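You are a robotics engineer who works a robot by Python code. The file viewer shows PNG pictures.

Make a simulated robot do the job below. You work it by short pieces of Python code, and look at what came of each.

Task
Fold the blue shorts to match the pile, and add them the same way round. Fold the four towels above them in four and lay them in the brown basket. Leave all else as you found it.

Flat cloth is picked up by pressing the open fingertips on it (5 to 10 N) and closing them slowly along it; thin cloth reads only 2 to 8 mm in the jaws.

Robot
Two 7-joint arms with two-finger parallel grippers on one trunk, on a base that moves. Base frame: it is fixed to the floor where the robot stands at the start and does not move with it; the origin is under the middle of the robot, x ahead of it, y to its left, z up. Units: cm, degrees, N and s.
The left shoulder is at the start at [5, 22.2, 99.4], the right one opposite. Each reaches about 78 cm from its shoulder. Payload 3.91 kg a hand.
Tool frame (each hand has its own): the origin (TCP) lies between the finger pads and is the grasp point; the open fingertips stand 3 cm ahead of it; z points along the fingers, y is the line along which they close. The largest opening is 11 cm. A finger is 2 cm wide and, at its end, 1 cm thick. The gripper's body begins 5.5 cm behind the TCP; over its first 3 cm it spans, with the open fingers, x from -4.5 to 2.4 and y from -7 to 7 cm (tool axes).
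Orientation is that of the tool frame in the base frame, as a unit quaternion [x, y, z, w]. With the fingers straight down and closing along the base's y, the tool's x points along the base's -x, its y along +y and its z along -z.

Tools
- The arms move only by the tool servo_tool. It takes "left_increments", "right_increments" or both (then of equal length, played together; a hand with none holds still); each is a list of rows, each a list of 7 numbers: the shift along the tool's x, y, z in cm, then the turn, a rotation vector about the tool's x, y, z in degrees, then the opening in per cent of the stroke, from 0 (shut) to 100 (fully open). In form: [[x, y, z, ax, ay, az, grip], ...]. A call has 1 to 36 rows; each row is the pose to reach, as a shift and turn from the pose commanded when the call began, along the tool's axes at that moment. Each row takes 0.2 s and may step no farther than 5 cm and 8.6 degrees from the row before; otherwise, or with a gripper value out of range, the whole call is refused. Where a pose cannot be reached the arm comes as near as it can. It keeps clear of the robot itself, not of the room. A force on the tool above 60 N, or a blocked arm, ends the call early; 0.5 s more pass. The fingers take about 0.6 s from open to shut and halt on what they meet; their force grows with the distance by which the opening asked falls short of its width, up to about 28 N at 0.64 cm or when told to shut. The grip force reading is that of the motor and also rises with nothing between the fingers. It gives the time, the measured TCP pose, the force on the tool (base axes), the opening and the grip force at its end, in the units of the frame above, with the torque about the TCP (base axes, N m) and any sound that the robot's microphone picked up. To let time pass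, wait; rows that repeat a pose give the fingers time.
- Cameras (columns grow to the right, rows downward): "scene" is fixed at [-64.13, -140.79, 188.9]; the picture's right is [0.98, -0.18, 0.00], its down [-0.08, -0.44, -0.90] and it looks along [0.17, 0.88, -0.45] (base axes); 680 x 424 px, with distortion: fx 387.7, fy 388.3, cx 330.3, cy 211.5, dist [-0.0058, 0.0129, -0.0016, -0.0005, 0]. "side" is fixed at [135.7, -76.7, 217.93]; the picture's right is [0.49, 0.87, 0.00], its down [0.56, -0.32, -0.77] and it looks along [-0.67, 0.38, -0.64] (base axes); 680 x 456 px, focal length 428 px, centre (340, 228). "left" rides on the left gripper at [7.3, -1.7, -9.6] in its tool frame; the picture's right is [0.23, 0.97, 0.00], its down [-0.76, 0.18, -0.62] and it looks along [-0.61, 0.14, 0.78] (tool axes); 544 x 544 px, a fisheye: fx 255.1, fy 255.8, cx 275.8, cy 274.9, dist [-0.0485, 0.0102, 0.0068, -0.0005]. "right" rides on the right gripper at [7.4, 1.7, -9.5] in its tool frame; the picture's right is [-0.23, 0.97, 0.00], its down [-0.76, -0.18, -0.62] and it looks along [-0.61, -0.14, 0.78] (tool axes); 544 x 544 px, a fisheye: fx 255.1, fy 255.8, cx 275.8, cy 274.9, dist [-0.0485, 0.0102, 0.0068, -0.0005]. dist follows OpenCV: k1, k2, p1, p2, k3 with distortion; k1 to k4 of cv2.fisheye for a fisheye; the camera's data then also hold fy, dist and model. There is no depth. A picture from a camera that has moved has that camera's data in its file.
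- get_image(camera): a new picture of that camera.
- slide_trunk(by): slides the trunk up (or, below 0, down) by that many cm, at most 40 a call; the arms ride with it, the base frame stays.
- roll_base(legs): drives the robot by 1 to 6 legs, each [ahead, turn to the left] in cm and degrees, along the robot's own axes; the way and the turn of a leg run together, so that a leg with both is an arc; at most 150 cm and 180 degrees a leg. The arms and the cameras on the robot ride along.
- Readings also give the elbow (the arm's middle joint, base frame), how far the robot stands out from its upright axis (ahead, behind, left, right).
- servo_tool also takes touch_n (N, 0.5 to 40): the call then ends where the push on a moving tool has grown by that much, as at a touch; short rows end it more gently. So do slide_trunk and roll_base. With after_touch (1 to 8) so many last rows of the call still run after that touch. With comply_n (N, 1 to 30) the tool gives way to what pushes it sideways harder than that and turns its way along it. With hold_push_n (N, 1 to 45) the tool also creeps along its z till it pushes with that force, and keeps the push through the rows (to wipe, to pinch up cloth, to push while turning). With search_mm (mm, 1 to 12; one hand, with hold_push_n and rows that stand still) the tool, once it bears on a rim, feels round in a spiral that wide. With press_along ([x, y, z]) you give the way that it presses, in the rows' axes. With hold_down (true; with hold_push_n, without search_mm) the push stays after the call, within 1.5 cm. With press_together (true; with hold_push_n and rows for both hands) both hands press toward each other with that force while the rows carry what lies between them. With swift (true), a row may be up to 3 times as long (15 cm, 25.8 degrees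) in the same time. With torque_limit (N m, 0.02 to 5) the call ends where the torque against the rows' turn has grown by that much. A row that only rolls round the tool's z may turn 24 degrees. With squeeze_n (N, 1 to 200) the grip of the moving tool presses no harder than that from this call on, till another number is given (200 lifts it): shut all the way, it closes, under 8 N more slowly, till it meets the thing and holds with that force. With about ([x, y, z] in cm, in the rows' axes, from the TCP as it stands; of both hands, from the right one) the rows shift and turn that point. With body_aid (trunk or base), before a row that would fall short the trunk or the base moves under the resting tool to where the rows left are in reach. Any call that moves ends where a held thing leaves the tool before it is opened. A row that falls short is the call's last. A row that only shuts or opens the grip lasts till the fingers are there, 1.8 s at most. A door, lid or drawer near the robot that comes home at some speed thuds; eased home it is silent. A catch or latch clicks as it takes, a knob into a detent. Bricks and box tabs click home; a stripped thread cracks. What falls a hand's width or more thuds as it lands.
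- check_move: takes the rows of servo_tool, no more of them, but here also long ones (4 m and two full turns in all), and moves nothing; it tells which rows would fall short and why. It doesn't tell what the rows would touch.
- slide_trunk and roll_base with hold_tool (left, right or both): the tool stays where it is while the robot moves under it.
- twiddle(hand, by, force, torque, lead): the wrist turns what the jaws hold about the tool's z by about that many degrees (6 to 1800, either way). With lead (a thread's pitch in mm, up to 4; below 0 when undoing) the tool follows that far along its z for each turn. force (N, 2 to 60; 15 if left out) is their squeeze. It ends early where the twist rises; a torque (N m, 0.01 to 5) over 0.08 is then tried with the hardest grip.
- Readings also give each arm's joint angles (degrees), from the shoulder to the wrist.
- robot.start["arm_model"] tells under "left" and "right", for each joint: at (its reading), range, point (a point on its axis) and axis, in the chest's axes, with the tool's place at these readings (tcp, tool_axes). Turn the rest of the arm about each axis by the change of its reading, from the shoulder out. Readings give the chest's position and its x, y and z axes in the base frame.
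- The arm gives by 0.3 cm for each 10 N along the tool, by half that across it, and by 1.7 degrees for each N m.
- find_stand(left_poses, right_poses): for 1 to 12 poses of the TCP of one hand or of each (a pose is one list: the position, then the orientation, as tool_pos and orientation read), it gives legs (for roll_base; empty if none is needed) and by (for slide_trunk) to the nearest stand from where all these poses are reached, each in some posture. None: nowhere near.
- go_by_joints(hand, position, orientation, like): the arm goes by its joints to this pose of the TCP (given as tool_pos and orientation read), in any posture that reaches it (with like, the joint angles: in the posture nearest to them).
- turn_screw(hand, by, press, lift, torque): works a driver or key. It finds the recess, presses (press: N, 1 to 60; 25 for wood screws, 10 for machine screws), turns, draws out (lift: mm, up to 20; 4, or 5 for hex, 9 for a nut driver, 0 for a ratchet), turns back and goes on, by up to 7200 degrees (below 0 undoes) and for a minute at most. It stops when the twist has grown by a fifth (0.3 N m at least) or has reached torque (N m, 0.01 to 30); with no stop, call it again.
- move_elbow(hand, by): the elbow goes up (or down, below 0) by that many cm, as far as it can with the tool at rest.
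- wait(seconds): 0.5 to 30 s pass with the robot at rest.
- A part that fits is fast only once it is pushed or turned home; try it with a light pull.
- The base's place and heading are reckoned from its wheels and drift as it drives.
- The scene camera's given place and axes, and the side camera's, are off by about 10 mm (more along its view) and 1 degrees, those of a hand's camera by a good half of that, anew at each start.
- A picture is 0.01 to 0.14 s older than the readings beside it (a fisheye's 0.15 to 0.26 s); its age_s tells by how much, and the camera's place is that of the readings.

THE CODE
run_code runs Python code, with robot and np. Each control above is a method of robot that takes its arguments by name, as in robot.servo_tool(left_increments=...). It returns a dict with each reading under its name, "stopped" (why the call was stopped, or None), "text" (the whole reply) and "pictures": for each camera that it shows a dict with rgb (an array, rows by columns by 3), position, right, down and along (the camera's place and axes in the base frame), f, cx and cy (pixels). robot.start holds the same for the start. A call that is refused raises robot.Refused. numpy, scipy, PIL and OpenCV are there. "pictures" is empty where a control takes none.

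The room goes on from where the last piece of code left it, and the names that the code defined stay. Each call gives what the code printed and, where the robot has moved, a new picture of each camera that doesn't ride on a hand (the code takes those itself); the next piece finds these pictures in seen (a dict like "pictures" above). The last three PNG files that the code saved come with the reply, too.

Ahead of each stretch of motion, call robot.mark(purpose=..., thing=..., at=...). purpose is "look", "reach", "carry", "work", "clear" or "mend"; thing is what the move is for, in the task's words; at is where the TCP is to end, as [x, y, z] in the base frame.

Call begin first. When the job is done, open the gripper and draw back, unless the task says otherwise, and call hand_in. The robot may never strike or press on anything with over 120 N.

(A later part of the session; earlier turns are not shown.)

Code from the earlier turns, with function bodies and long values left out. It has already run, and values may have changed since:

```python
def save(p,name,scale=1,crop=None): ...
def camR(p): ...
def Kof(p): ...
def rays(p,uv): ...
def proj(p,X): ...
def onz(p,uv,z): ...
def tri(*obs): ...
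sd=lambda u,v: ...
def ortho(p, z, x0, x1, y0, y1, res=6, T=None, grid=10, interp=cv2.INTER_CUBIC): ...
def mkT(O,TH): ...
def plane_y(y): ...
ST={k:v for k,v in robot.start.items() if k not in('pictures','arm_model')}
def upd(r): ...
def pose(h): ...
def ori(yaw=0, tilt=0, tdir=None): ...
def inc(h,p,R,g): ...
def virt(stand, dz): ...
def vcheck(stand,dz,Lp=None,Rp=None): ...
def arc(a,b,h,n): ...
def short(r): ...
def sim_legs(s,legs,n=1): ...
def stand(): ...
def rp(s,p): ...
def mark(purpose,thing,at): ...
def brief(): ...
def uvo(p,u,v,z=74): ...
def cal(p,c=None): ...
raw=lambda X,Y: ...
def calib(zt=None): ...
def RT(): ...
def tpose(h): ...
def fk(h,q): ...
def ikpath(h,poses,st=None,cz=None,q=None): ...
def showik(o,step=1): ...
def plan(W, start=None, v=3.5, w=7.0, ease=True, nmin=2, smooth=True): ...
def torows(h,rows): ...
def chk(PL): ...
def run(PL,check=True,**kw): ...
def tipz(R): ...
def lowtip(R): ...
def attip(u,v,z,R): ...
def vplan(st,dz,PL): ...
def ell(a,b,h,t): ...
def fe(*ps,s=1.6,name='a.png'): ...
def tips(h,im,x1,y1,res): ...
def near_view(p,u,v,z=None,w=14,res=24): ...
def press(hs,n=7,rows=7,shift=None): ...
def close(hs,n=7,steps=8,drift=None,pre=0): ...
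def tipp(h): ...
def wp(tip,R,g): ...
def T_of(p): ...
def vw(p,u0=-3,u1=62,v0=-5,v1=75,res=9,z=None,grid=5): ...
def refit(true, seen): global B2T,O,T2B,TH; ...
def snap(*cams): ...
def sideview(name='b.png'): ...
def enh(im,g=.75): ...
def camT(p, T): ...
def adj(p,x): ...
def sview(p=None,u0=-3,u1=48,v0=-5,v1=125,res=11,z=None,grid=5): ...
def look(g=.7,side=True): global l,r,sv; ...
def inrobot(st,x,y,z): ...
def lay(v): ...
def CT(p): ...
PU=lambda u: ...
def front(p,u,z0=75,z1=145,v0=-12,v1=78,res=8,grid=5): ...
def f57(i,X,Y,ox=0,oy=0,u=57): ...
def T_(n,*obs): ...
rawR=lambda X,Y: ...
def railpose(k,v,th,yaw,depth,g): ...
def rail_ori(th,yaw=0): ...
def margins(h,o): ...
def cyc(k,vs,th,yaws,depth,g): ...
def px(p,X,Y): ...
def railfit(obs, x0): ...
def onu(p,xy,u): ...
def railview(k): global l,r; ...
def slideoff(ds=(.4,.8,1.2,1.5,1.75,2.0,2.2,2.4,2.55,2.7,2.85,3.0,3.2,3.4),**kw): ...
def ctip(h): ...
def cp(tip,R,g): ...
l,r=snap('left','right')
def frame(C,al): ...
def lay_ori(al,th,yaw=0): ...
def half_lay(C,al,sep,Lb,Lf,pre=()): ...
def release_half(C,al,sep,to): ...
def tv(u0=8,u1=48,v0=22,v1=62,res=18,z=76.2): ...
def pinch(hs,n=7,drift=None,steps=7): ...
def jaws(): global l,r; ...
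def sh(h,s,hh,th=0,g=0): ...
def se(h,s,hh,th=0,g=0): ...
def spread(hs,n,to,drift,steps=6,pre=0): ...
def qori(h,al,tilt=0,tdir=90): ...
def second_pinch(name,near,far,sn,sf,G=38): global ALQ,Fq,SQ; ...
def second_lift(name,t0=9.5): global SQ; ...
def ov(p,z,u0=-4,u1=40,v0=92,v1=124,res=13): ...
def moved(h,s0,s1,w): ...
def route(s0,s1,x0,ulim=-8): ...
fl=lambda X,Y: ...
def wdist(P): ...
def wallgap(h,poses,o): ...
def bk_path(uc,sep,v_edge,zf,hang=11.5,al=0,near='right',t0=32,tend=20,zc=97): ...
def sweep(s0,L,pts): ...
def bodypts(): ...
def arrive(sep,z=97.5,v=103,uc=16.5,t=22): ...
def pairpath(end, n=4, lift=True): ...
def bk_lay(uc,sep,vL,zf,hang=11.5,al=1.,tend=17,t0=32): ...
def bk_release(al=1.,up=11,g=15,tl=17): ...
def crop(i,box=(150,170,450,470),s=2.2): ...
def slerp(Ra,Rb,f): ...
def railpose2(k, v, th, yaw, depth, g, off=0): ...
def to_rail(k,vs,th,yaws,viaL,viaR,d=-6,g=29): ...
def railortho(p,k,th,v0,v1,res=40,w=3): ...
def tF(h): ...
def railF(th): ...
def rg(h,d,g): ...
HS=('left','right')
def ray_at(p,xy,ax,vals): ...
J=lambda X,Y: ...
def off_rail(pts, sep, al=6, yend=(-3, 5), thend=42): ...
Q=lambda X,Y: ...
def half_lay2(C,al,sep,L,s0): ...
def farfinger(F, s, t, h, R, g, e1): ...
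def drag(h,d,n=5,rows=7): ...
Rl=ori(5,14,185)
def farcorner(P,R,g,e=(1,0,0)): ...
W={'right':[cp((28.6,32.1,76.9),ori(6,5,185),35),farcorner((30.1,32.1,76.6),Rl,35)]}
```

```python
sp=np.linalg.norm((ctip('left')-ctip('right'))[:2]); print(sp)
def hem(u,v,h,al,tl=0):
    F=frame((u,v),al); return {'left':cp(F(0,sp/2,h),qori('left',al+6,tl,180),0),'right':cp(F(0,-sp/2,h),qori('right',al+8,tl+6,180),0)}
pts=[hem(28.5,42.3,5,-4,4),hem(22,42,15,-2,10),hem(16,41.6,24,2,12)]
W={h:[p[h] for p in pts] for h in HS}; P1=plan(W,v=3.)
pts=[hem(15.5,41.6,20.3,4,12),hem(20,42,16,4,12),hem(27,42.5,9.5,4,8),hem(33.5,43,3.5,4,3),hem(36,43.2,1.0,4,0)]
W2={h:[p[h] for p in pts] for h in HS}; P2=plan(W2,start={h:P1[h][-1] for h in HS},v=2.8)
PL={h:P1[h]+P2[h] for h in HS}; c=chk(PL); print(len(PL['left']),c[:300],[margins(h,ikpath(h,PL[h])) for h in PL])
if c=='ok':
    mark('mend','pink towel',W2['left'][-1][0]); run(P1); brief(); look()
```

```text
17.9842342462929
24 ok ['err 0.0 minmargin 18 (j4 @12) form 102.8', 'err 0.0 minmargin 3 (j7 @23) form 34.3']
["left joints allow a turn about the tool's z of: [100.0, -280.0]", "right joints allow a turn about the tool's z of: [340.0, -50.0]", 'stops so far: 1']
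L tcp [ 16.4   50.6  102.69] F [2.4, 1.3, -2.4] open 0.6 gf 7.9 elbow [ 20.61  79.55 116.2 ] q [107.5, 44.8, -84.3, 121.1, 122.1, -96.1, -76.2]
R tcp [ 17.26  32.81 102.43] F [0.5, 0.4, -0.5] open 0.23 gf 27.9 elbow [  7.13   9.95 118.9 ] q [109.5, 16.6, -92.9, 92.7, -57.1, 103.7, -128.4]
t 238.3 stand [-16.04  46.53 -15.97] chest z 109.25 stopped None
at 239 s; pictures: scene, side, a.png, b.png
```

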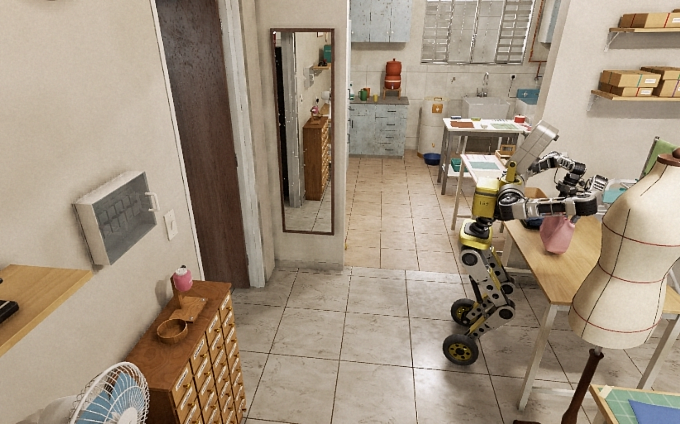

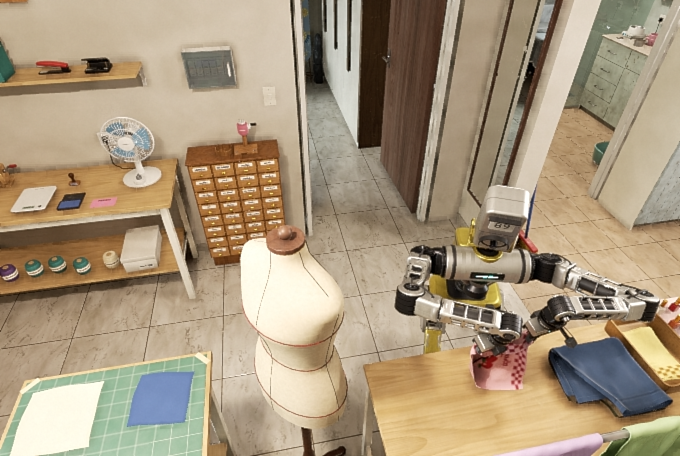

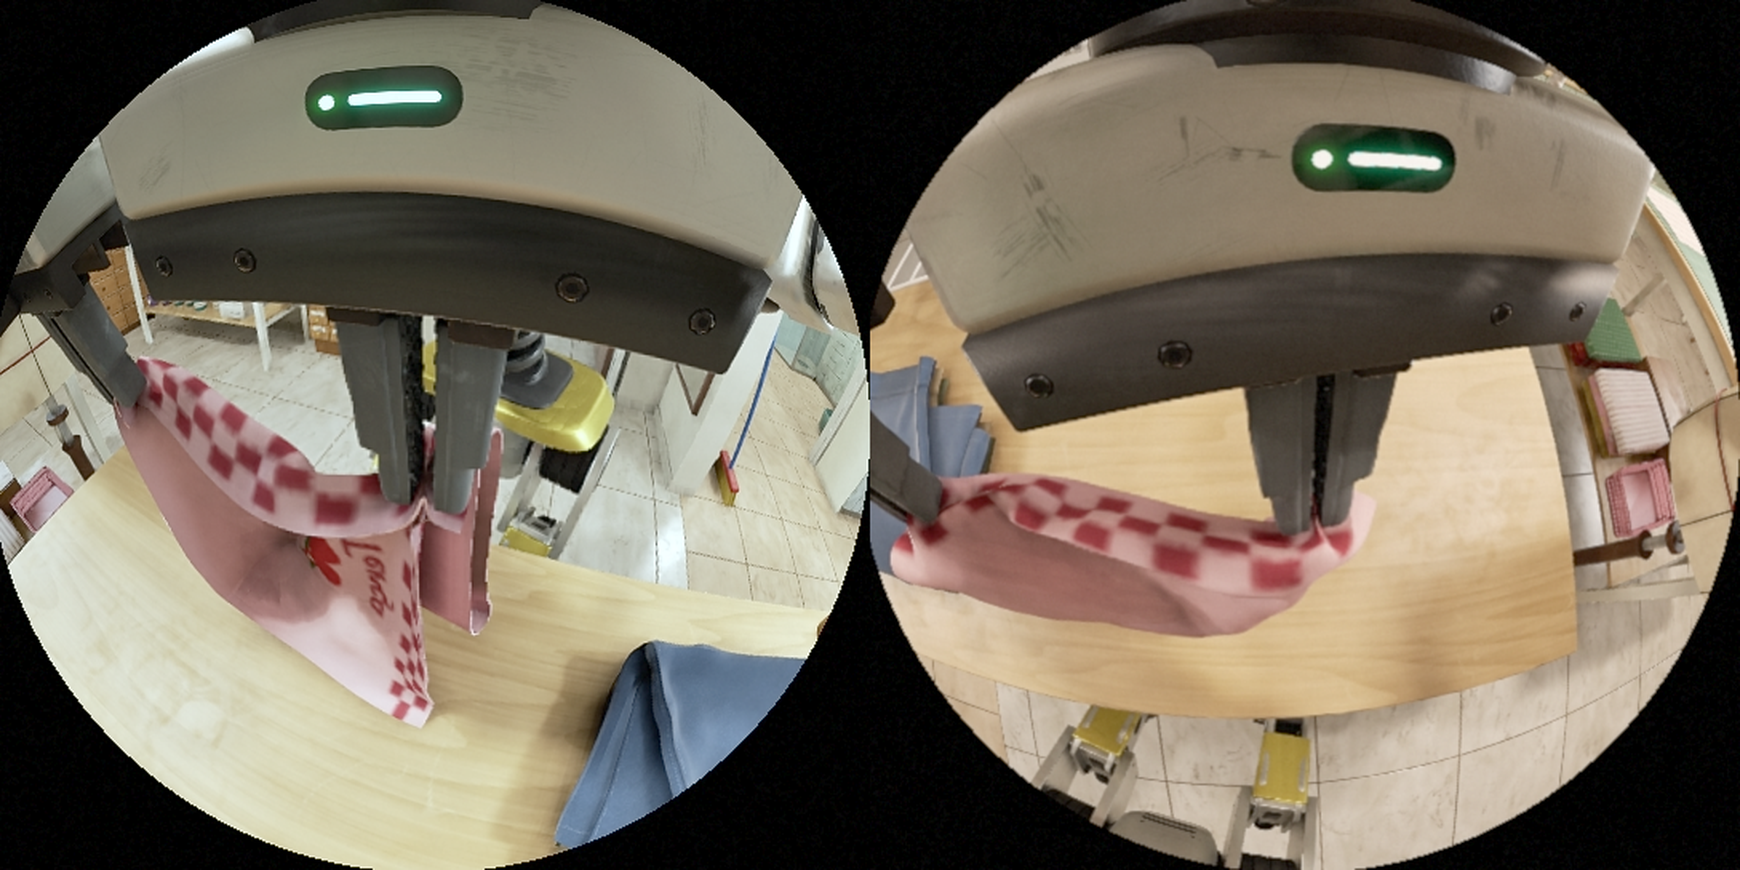

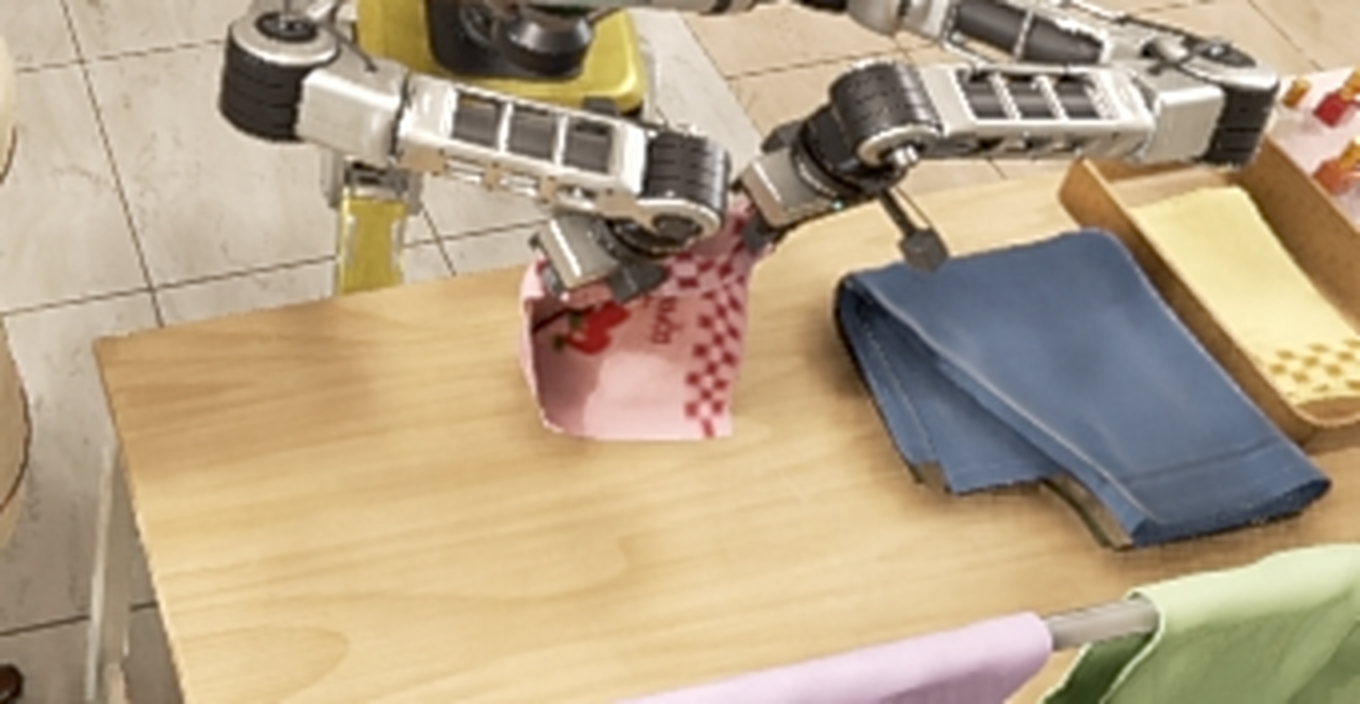

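```python
def hem(u,v,h,al,tl=0):
    F=frame((u,v),al); return {'left':cp(F(0,sp/2,h),qori('left',al+3,tl,180),0),'right':cp(F(0,-sp/2,h),qori('right',al+4,tl+4,180),0)}
pts=[hem(16,41.4,19.5,2,12),hem(20,41,15,2,10),hem(27,40,8.5,2,6),hem(32.5,39,3.2,2,2),hem(35,38.5,1.0,2,0)]
W2={h:[p[h] for p in pts] for h in HS}; PL=plan(W2,v=2.8); c=chk(PL); print(c[:200],[margins(h,ikpath(h,PL[h])) for h in PL])
if c=='ok':
    mark('mend','pink towel',W2['left'][-1][0]); run(PL); brief(); look()
```

```text
ok ['err 0.0 minmargin 19 (j4 @1) form 99.3', 'err 0.0 minmargin 14 (j6 @0) form 33.7']
["left joints allow a turn about the tool's z of: [60.0, -280.0]", "right joints allow a turn about the tool's z of: [330.0, -10.0]", 'stops so far: 1']
L tcp [34.7  47.59 79.82] F [0.9, 1.4, 0.4] open 0.6 gf 8.0 elbow [ 23.59  73.16 106.3 ] q [84.9, 32.4, -101.9, 86.3, 86.4, -75.2, -104.1]
R tcp [35.54 29.57 79.85] F [0.7, 1.2, -1.7] open 0.23 gf 28.3 elbow [ 11.51  17.64 105.8 ] q [84.6, -0.2, -105.1, 45.2, -81.4, 79.0, -156.8]
t 241.9 stand [-16.04  46.53 -15.97] chest z 109.06 stopped None
at 242 s; pictures: scene, side, a.png, b.png
```

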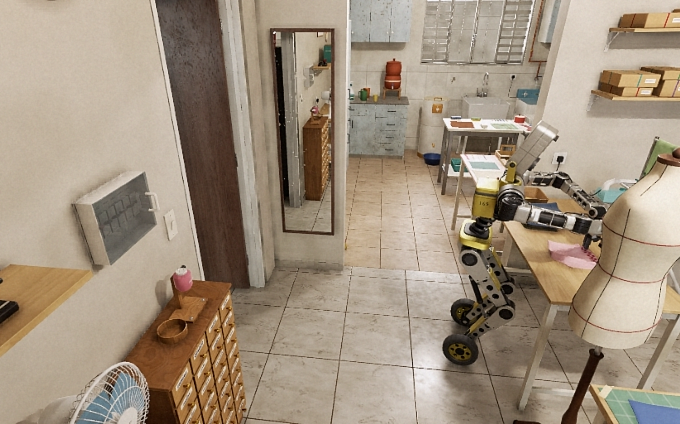

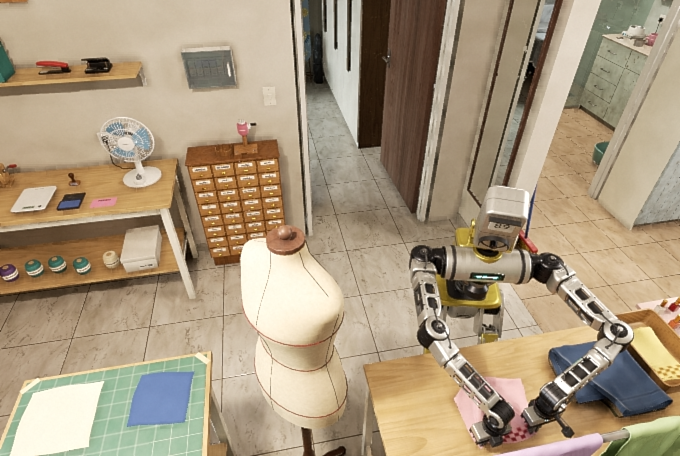

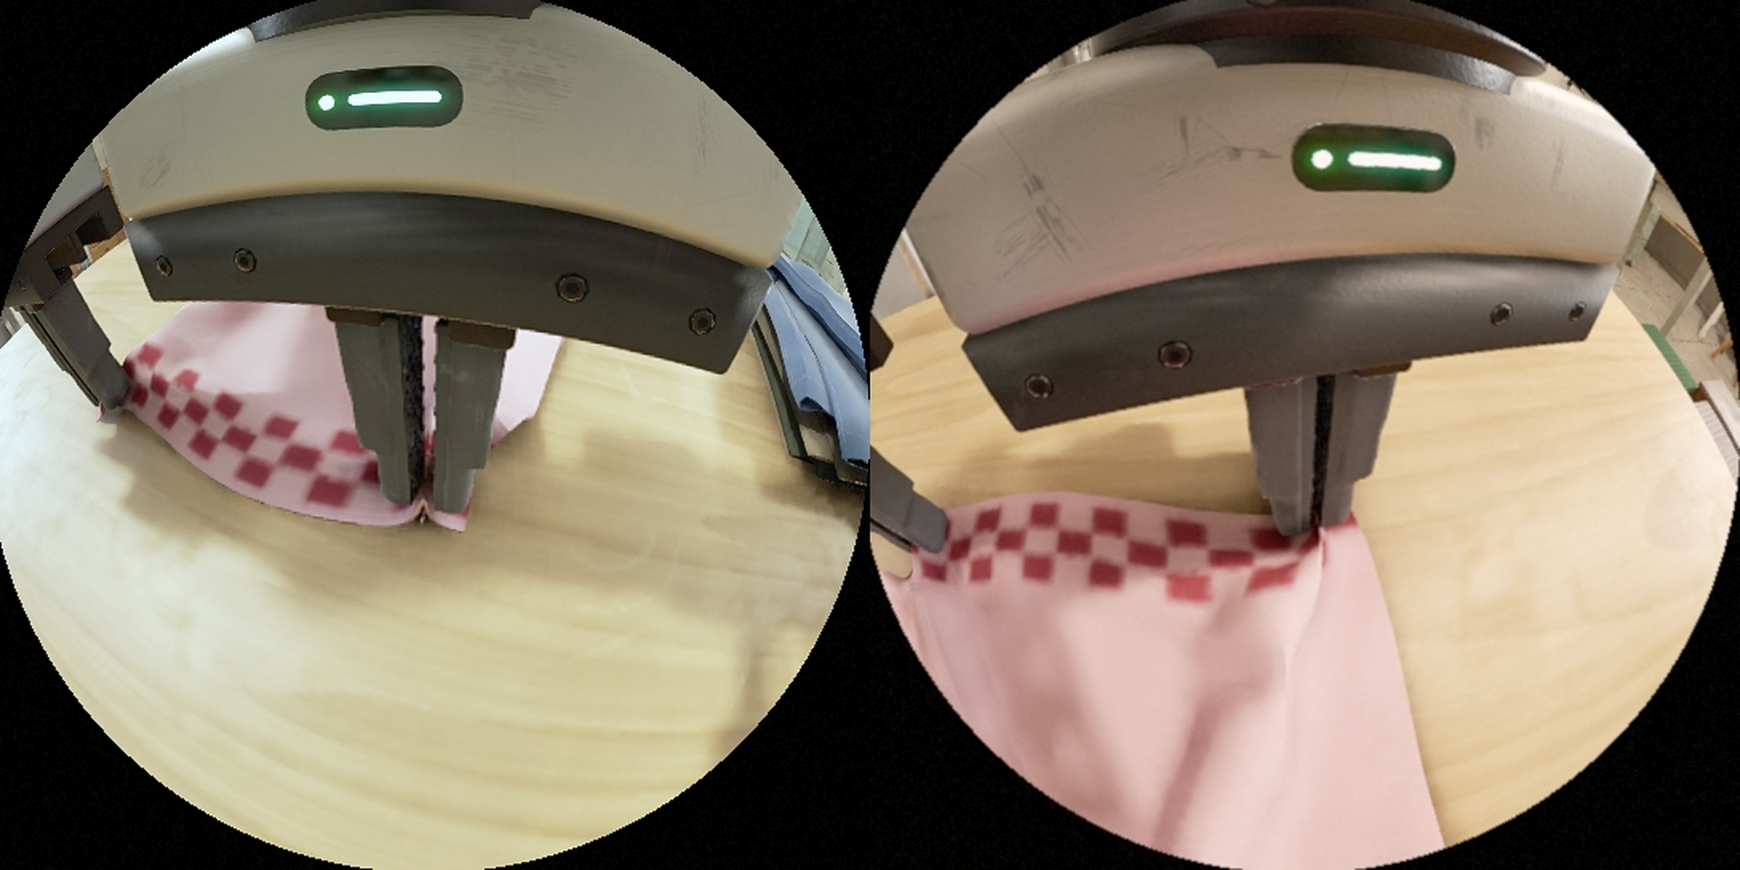

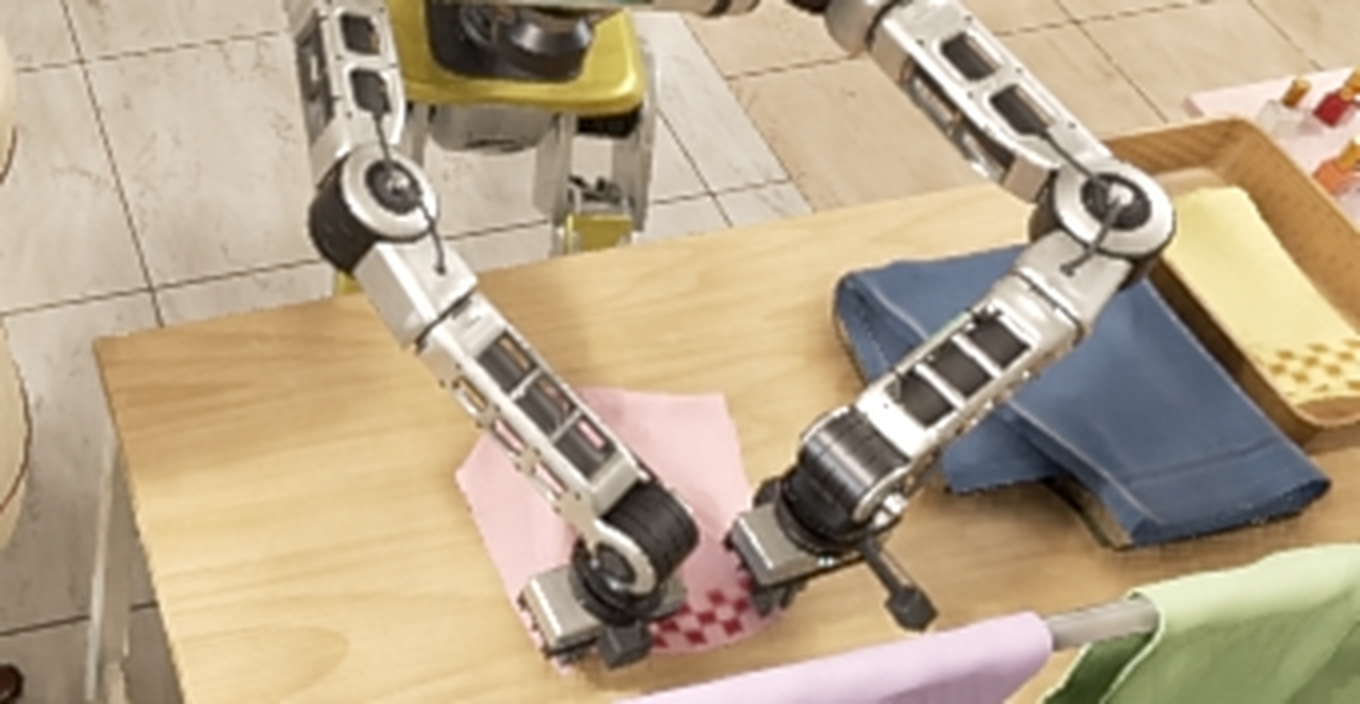

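```python
c=ctip('left'); Rt=qori('left',5,5,-90)
run(plan({'left':[cp((c[0],c[1],76.6),Rt,0)]},v=.6,ease=False)); press(['left'],n=4.5,rows=4); print(ST['left_wrist_force'],ctip('left'))
spread(['left'],4.5,{'left':32},{'left':(-.1,1.6)},steps=5); print(ST['left_wrist_force'],ctip('left')); jaws()
```

```text
["left joints allow a turn about the tool's z of: [60.0, -280.0]", 'stops so far: 1']
["left joints allow a turn about the tool's z of: [60.0, -280.0]", 'stops so far: 1']
[0.8, 0.8, 4.9] [34.74 47.52 76.33]
["left joints allow a turn about the tool's z of: [60.0, -280.0]", 'stops so far: 1']
[-0.3, -2.3, 6.0] [34.65 49.03 76.43]
at 245 s; pictures: scene, side, a.png
```

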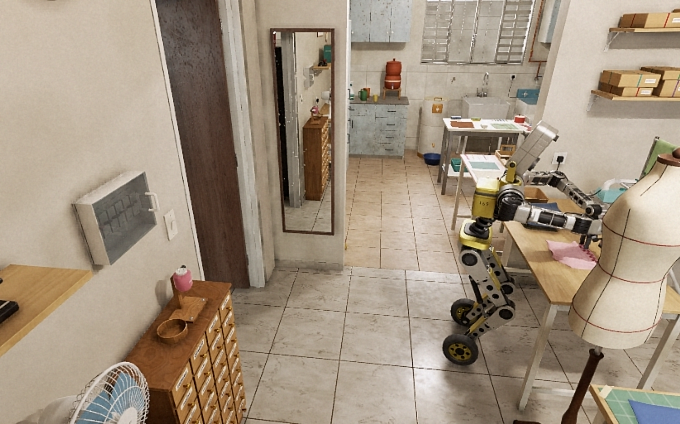

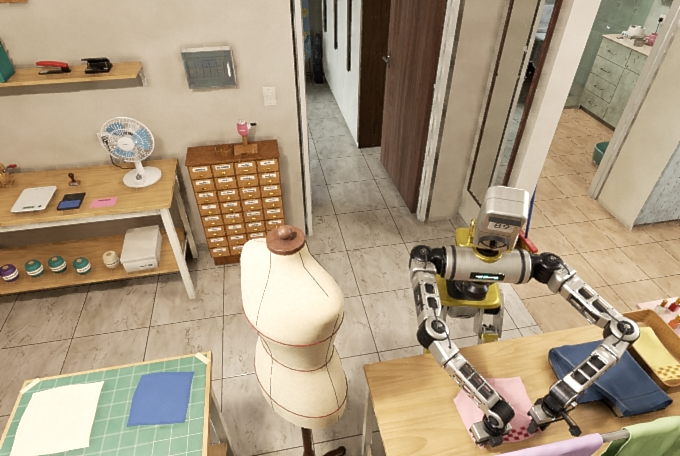

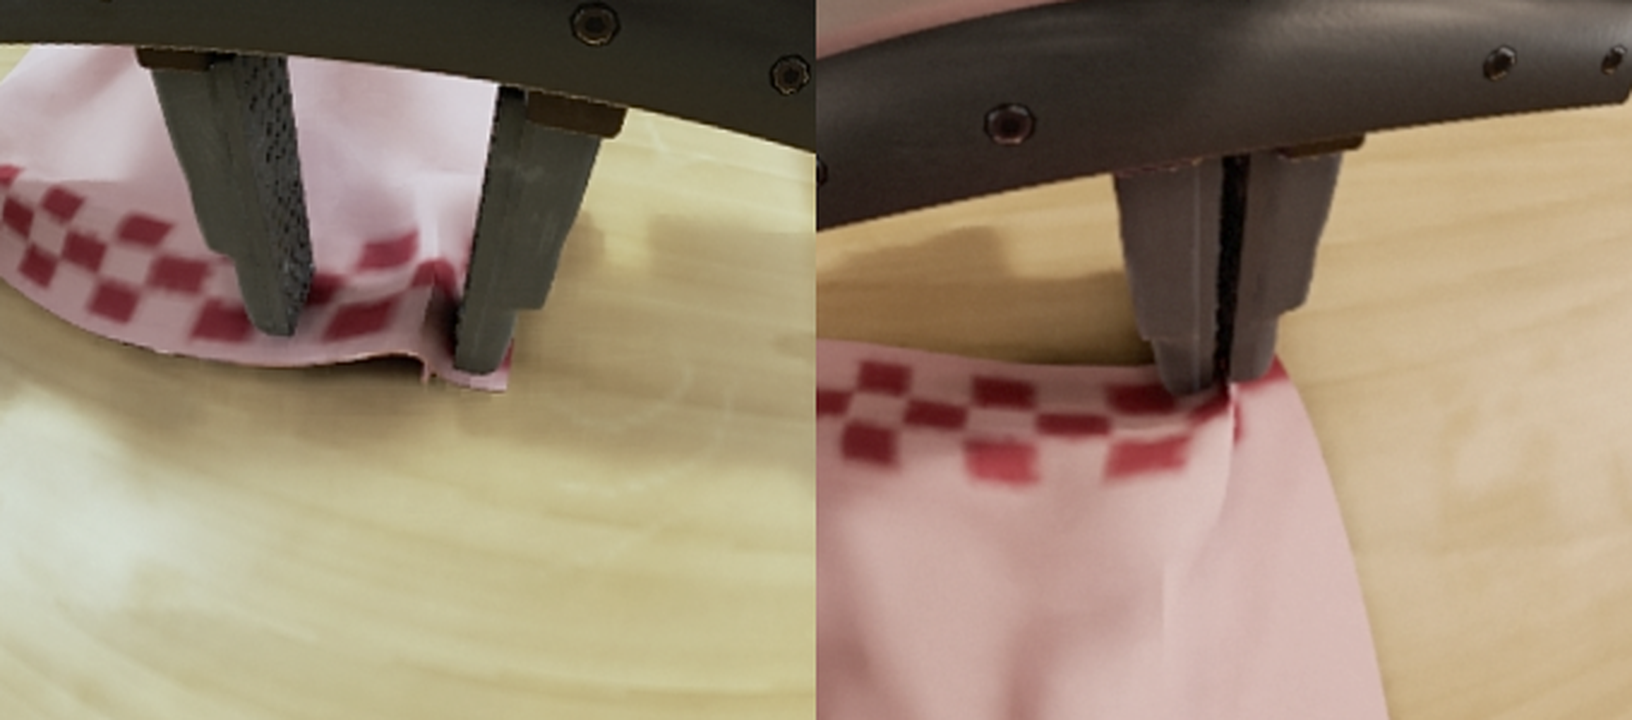

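```python
pl,Rl_=tpose('left'); pr,Rr_=tpose('right'); pl=pl-[0,0,.12]
W={'left':[(pl+[.6,1.4,0],Rl_,32),(pl+[4,3.8,0],Rl_,32)],'right':[(pr+[.6,0,0],Rr_,0),(pr+[4,2.3,0],Rr_,0)]}
PL=plan(W,v=.9); c=chk(PL); print(c)
if c=='ok': run(PL); brief(); jaws(); save(np.hstack([vw(l,22,46,26,60,26,76.2,2),vw(r,22,46,26,60,26,76.2,2)]),'b.png')
```

```text
right hand would fall short: row 7, 8 (row 7: joint 7 at its end (1 is at the shoulder); short by 0.8 cm and 0.0 degrees; no clear posture reaches the last pose from here; it does with the base 10.0 cm ahead and 0.0 to the left; it does with the tool turned by [16.0, -25.0, -2.0] degrees about the base axes; with body_aid the robot looks for a place from which the rows are in reach)
at 245 s; pictures: scene, side
```

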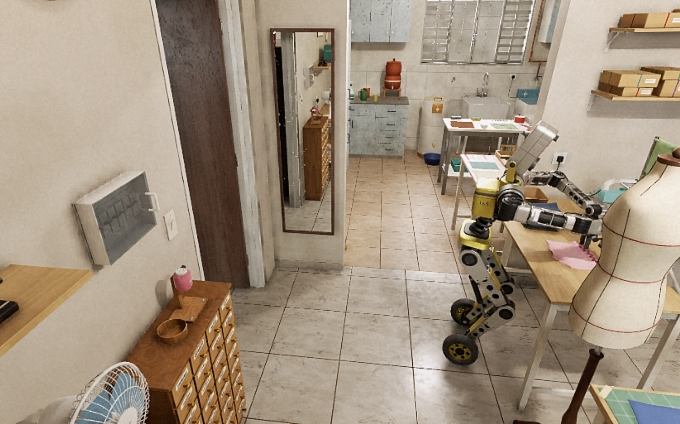

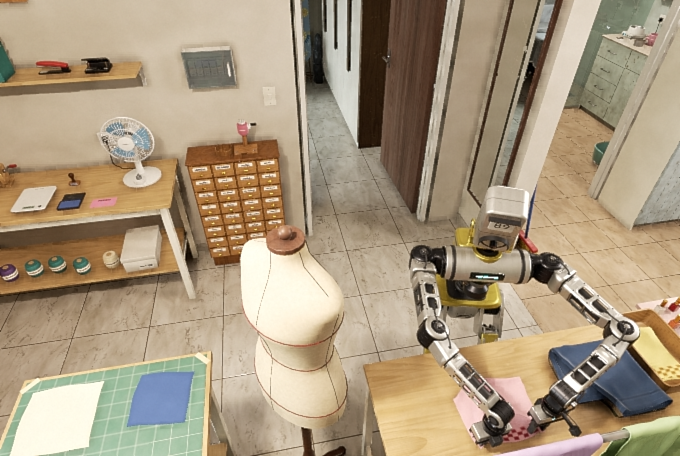

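```python
cr=ctip('right')
W={'left':[(pl+[.6,1.4,0],Rl_,32),(pl+[4,3.6,0],Rl_,32)],'right':[cp(cr+[.3,0,0],ori(4,1,180),0),cp(cr+[1.8,2.4,.2],ori(-3,6,0),0)]}
PL=plan(W,v=.9); c=chk(PL); print(c)
if c=='ok': run(PL); brief(); jaws(); save(np.hstack([vw(l,22,46,26,60,26,76.2,2),vw(r,22,46,26,60,26,76.2,2)]),'b.png')
```

```text
ok
["left joints allow a turn about the tool's z of: [50.0, -290.0]", "right joints allow a turn about the tool's z of: [310.0, -30.0]", 'stops so far: 1']
L tcp [38.54 52.96 79.37] F [-1.9, 0.9, 5.5] open 3.54 gf 0.1 elbow [ 22.29  77.37 105.6 ] q [82.3, 40.8, -98.7, 82.4, 88.5, -71.2, -117.3]
R tcp [36.76 31.95 80.1 ] F [0.0, 0.7, -0.3] open 0.23 gf 27.7 elbow [ 11.45  16.89 106.5 ] q [86.3, 1.3, -106.6, 54.6, -87.4, 69.6, -138.7]
t 247.2 stand [-16.04  46.53 -15.97] chest z 109.06 stopped None
at 247 s; pictures: scene, side, a.png, b.png
```

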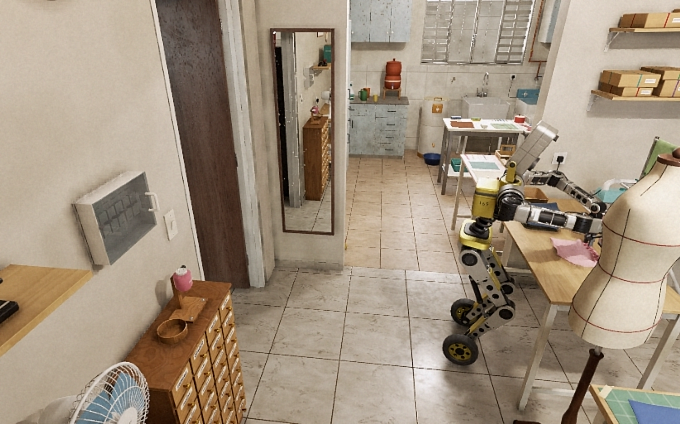

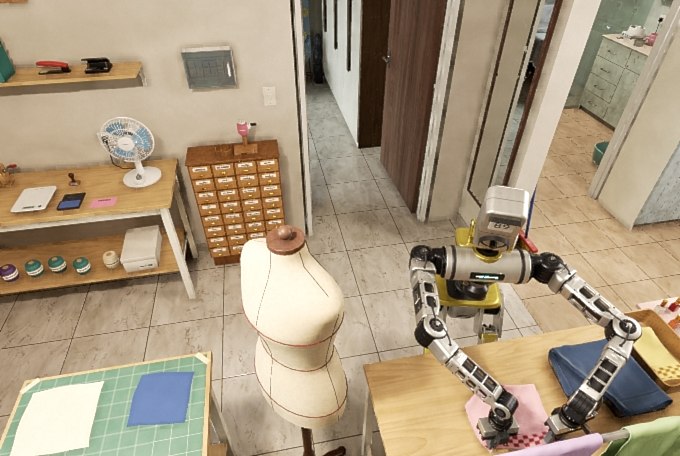

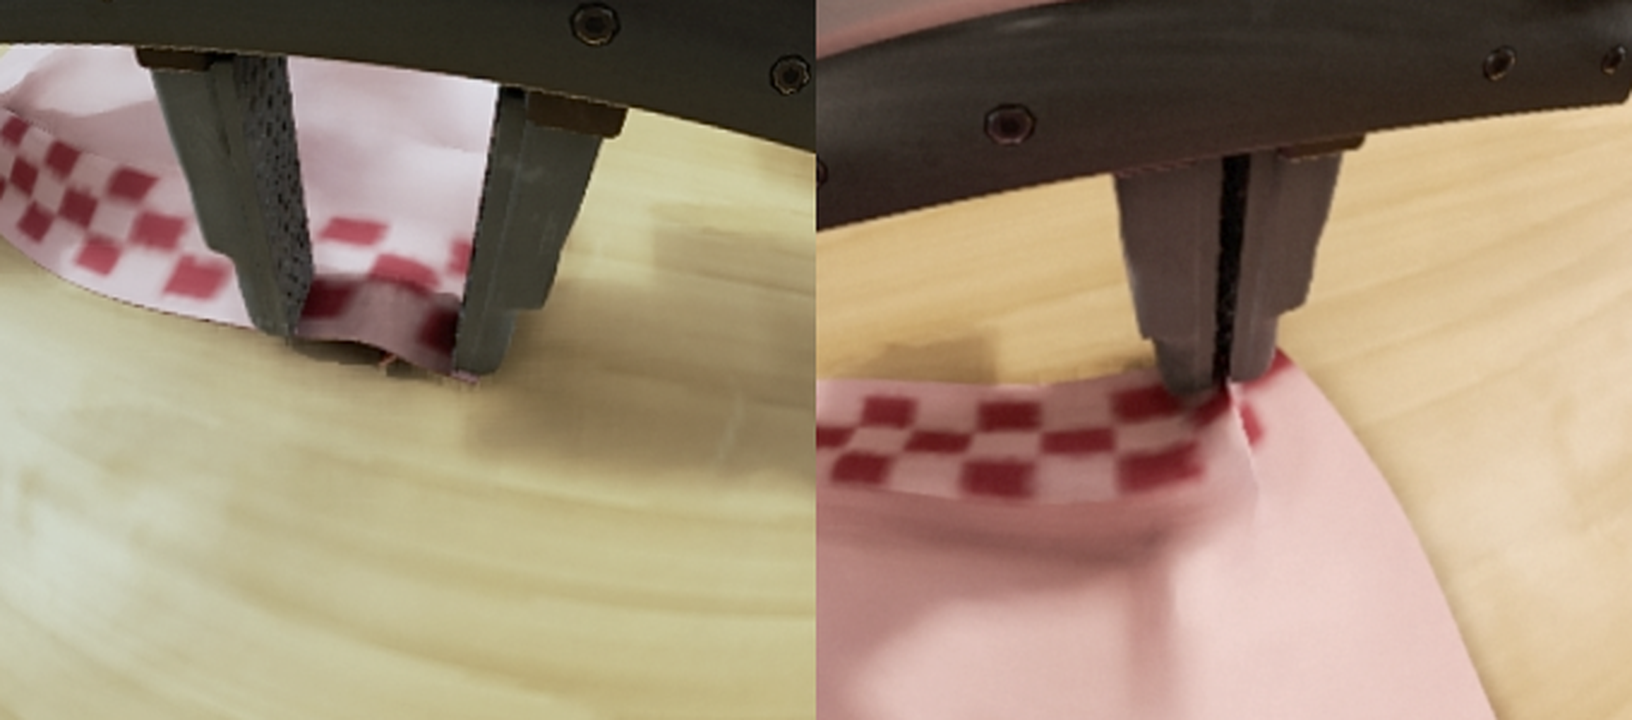

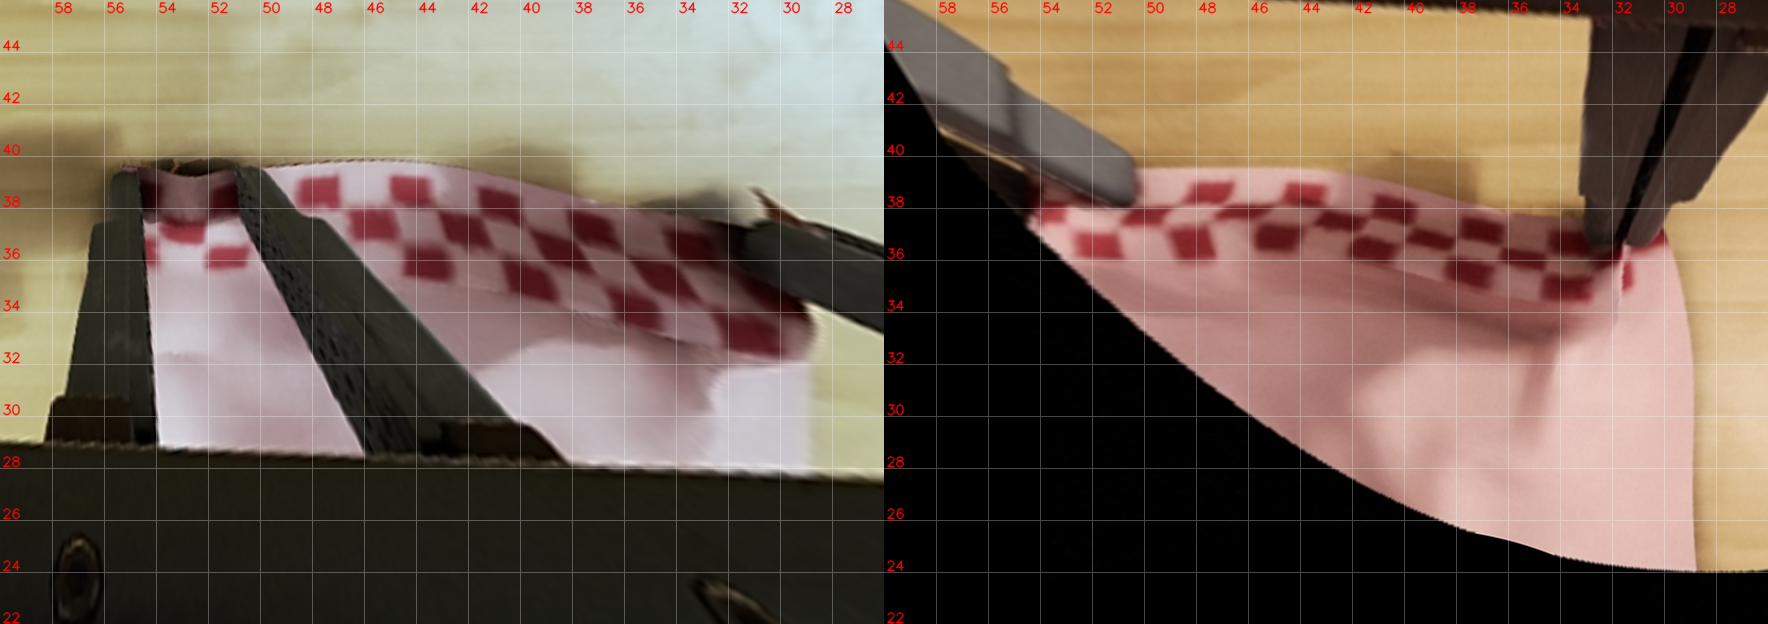

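```python
Rq=qori('left',0)
run(plan({'left':[cp((38.6,52.6,77.7),qori('left',3,3,-90),31),cp((38.7,49.8,77.7),Rq,30),cp((38.7,49.3,76.7),Rq,30)]},v=1.4))
pinch(['left'],n=6,drift={'left':(0,-1.5)}); jaws()
```

```text
["left joints allow a turn about the tool's z of: [50.0, -290.0]", 'stops so far: 1']
["left joints allow a turn about the tool's z of: [50.0, -290.0]", 'stops so far: 1']
press [6.3] [76.14]
["left joints allow a turn about the tool's z of: [50.0, -290.0]", 'stops so far: 1']
held [0.31] [2.9] [array([38.86, 47.97, 76.14])]
at 252 s; pictures: scene, side, a.png
```

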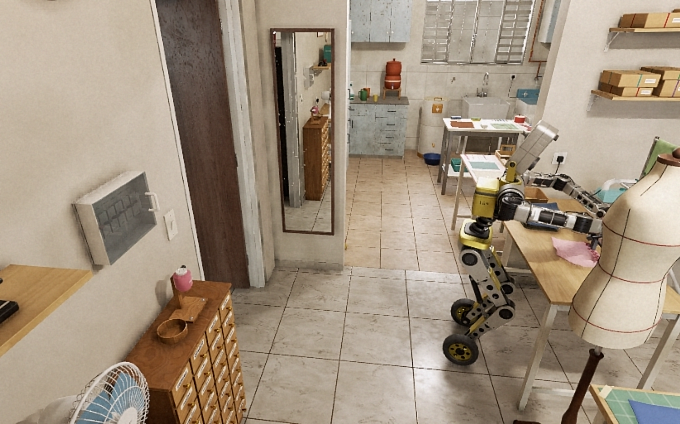

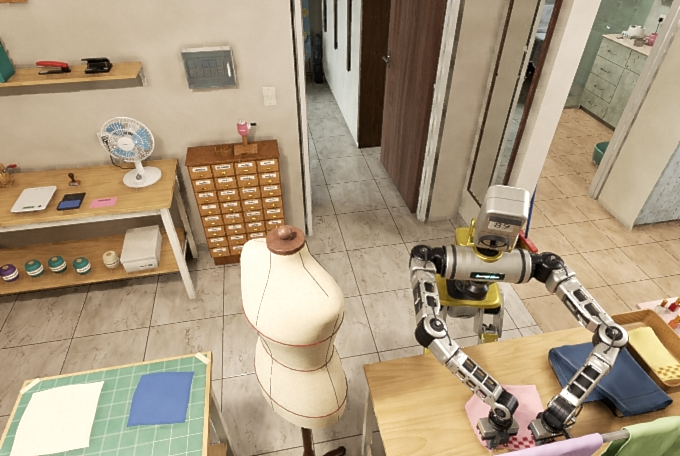

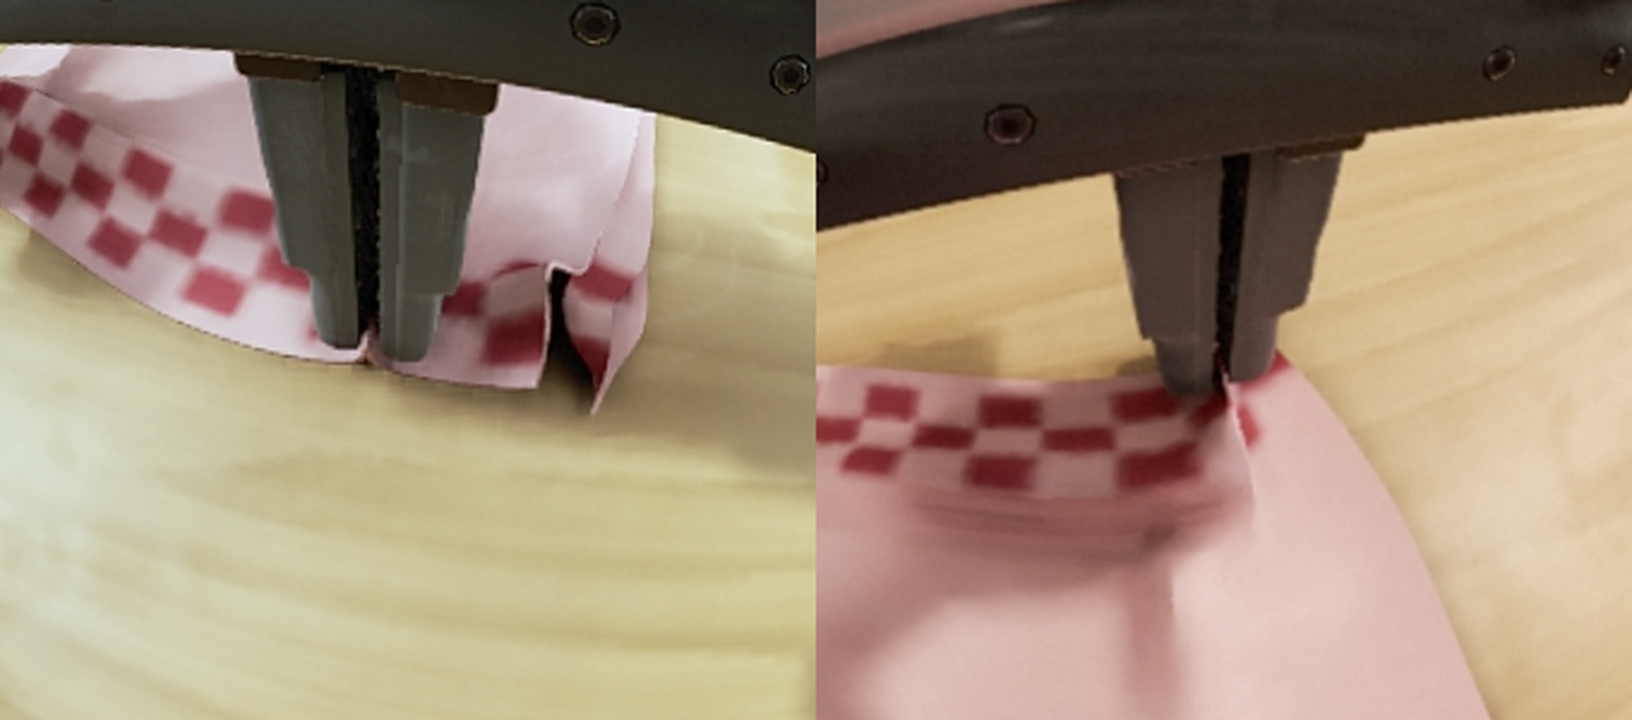

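```python
sp=np.linalg.norm((ctip('left')-ctip('right'))[:2]); print(sp)
def hem(u,v,h,al,tl=0):
    F=frame((u,v),al); return {'left':cp(F(0,sp/2,h),qori('left',al+2,tl,-al),0),'right':cp(F(0,-sp/2,h),qori('right',al-2,tl,-al),0)}
up=[hem(36,40,6,-5,6),hem(32,40,18,-2,20),hem(33,40.5,33,1,38),hem(39.5,41,47,3,48)]
dn=[hem(41,41,43.5,3,48),hem(36,40.6,39.8,3,44),hem(27,40,33,3,32),hem(18,39.5,26,3,18),hem(10,39,20,3,2)]
P1=plan({h:[p[h] for p in up] for h in HS},v=3.3); P2=plan({h:[p[h] for p in dn] for h in HS},start={h:P1[h][-1] for h in HS},v=3.)
PL={h:P1[h]+P2[h] for h in HS}; c=chk(PL); print(len(PL['left']),c[:400],[margins(h,ikpath(h,PL[h])) for h in PL])
if c=='ok':
    mark('mend','pink towel',dn[-1]['left'][0]); run(P1); brief(); look(); save(snap('scene'),'c.png',5,(490,120,650,290))
```

```text
16.125374353860312
31 ok ['err 0.0 minmargin 8 (j4 @30) form 98.2', 'err 0.0 minmargin 16 (j4 @30) form 29.5']
["left joints allow a turn about the tool's z of: [60.0, -280.0]", "right joints allow a turn about the tool's z of: [310.0, -30.0]", 'stops so far: 1']
L tcp [ 37.08  48.89 124.65] F [-0.1, -0.5, -0.7] open 0.23 gf 28.3 elbow [ 18.21  74.42 125.8 ] q [128.6, 31.8, -86.4, 91.0, 76.7, -100.7, -106.7]
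R tcp [ 37.84  32.96 124.93] F [1.2, 0.3, -1.7] open 0.23 gf 28.2 elbow [  4.4   14.63 127.3 ] q [127.3, 9.2, -89.8, 67.1, -92.8, 76.4, -134.8]
t 255.7 stand [-16.04  46.52 -15.97] chest z 109.25 stopped None
at 257 s; pictures: scene, side, a.png, b.png, c.png
```

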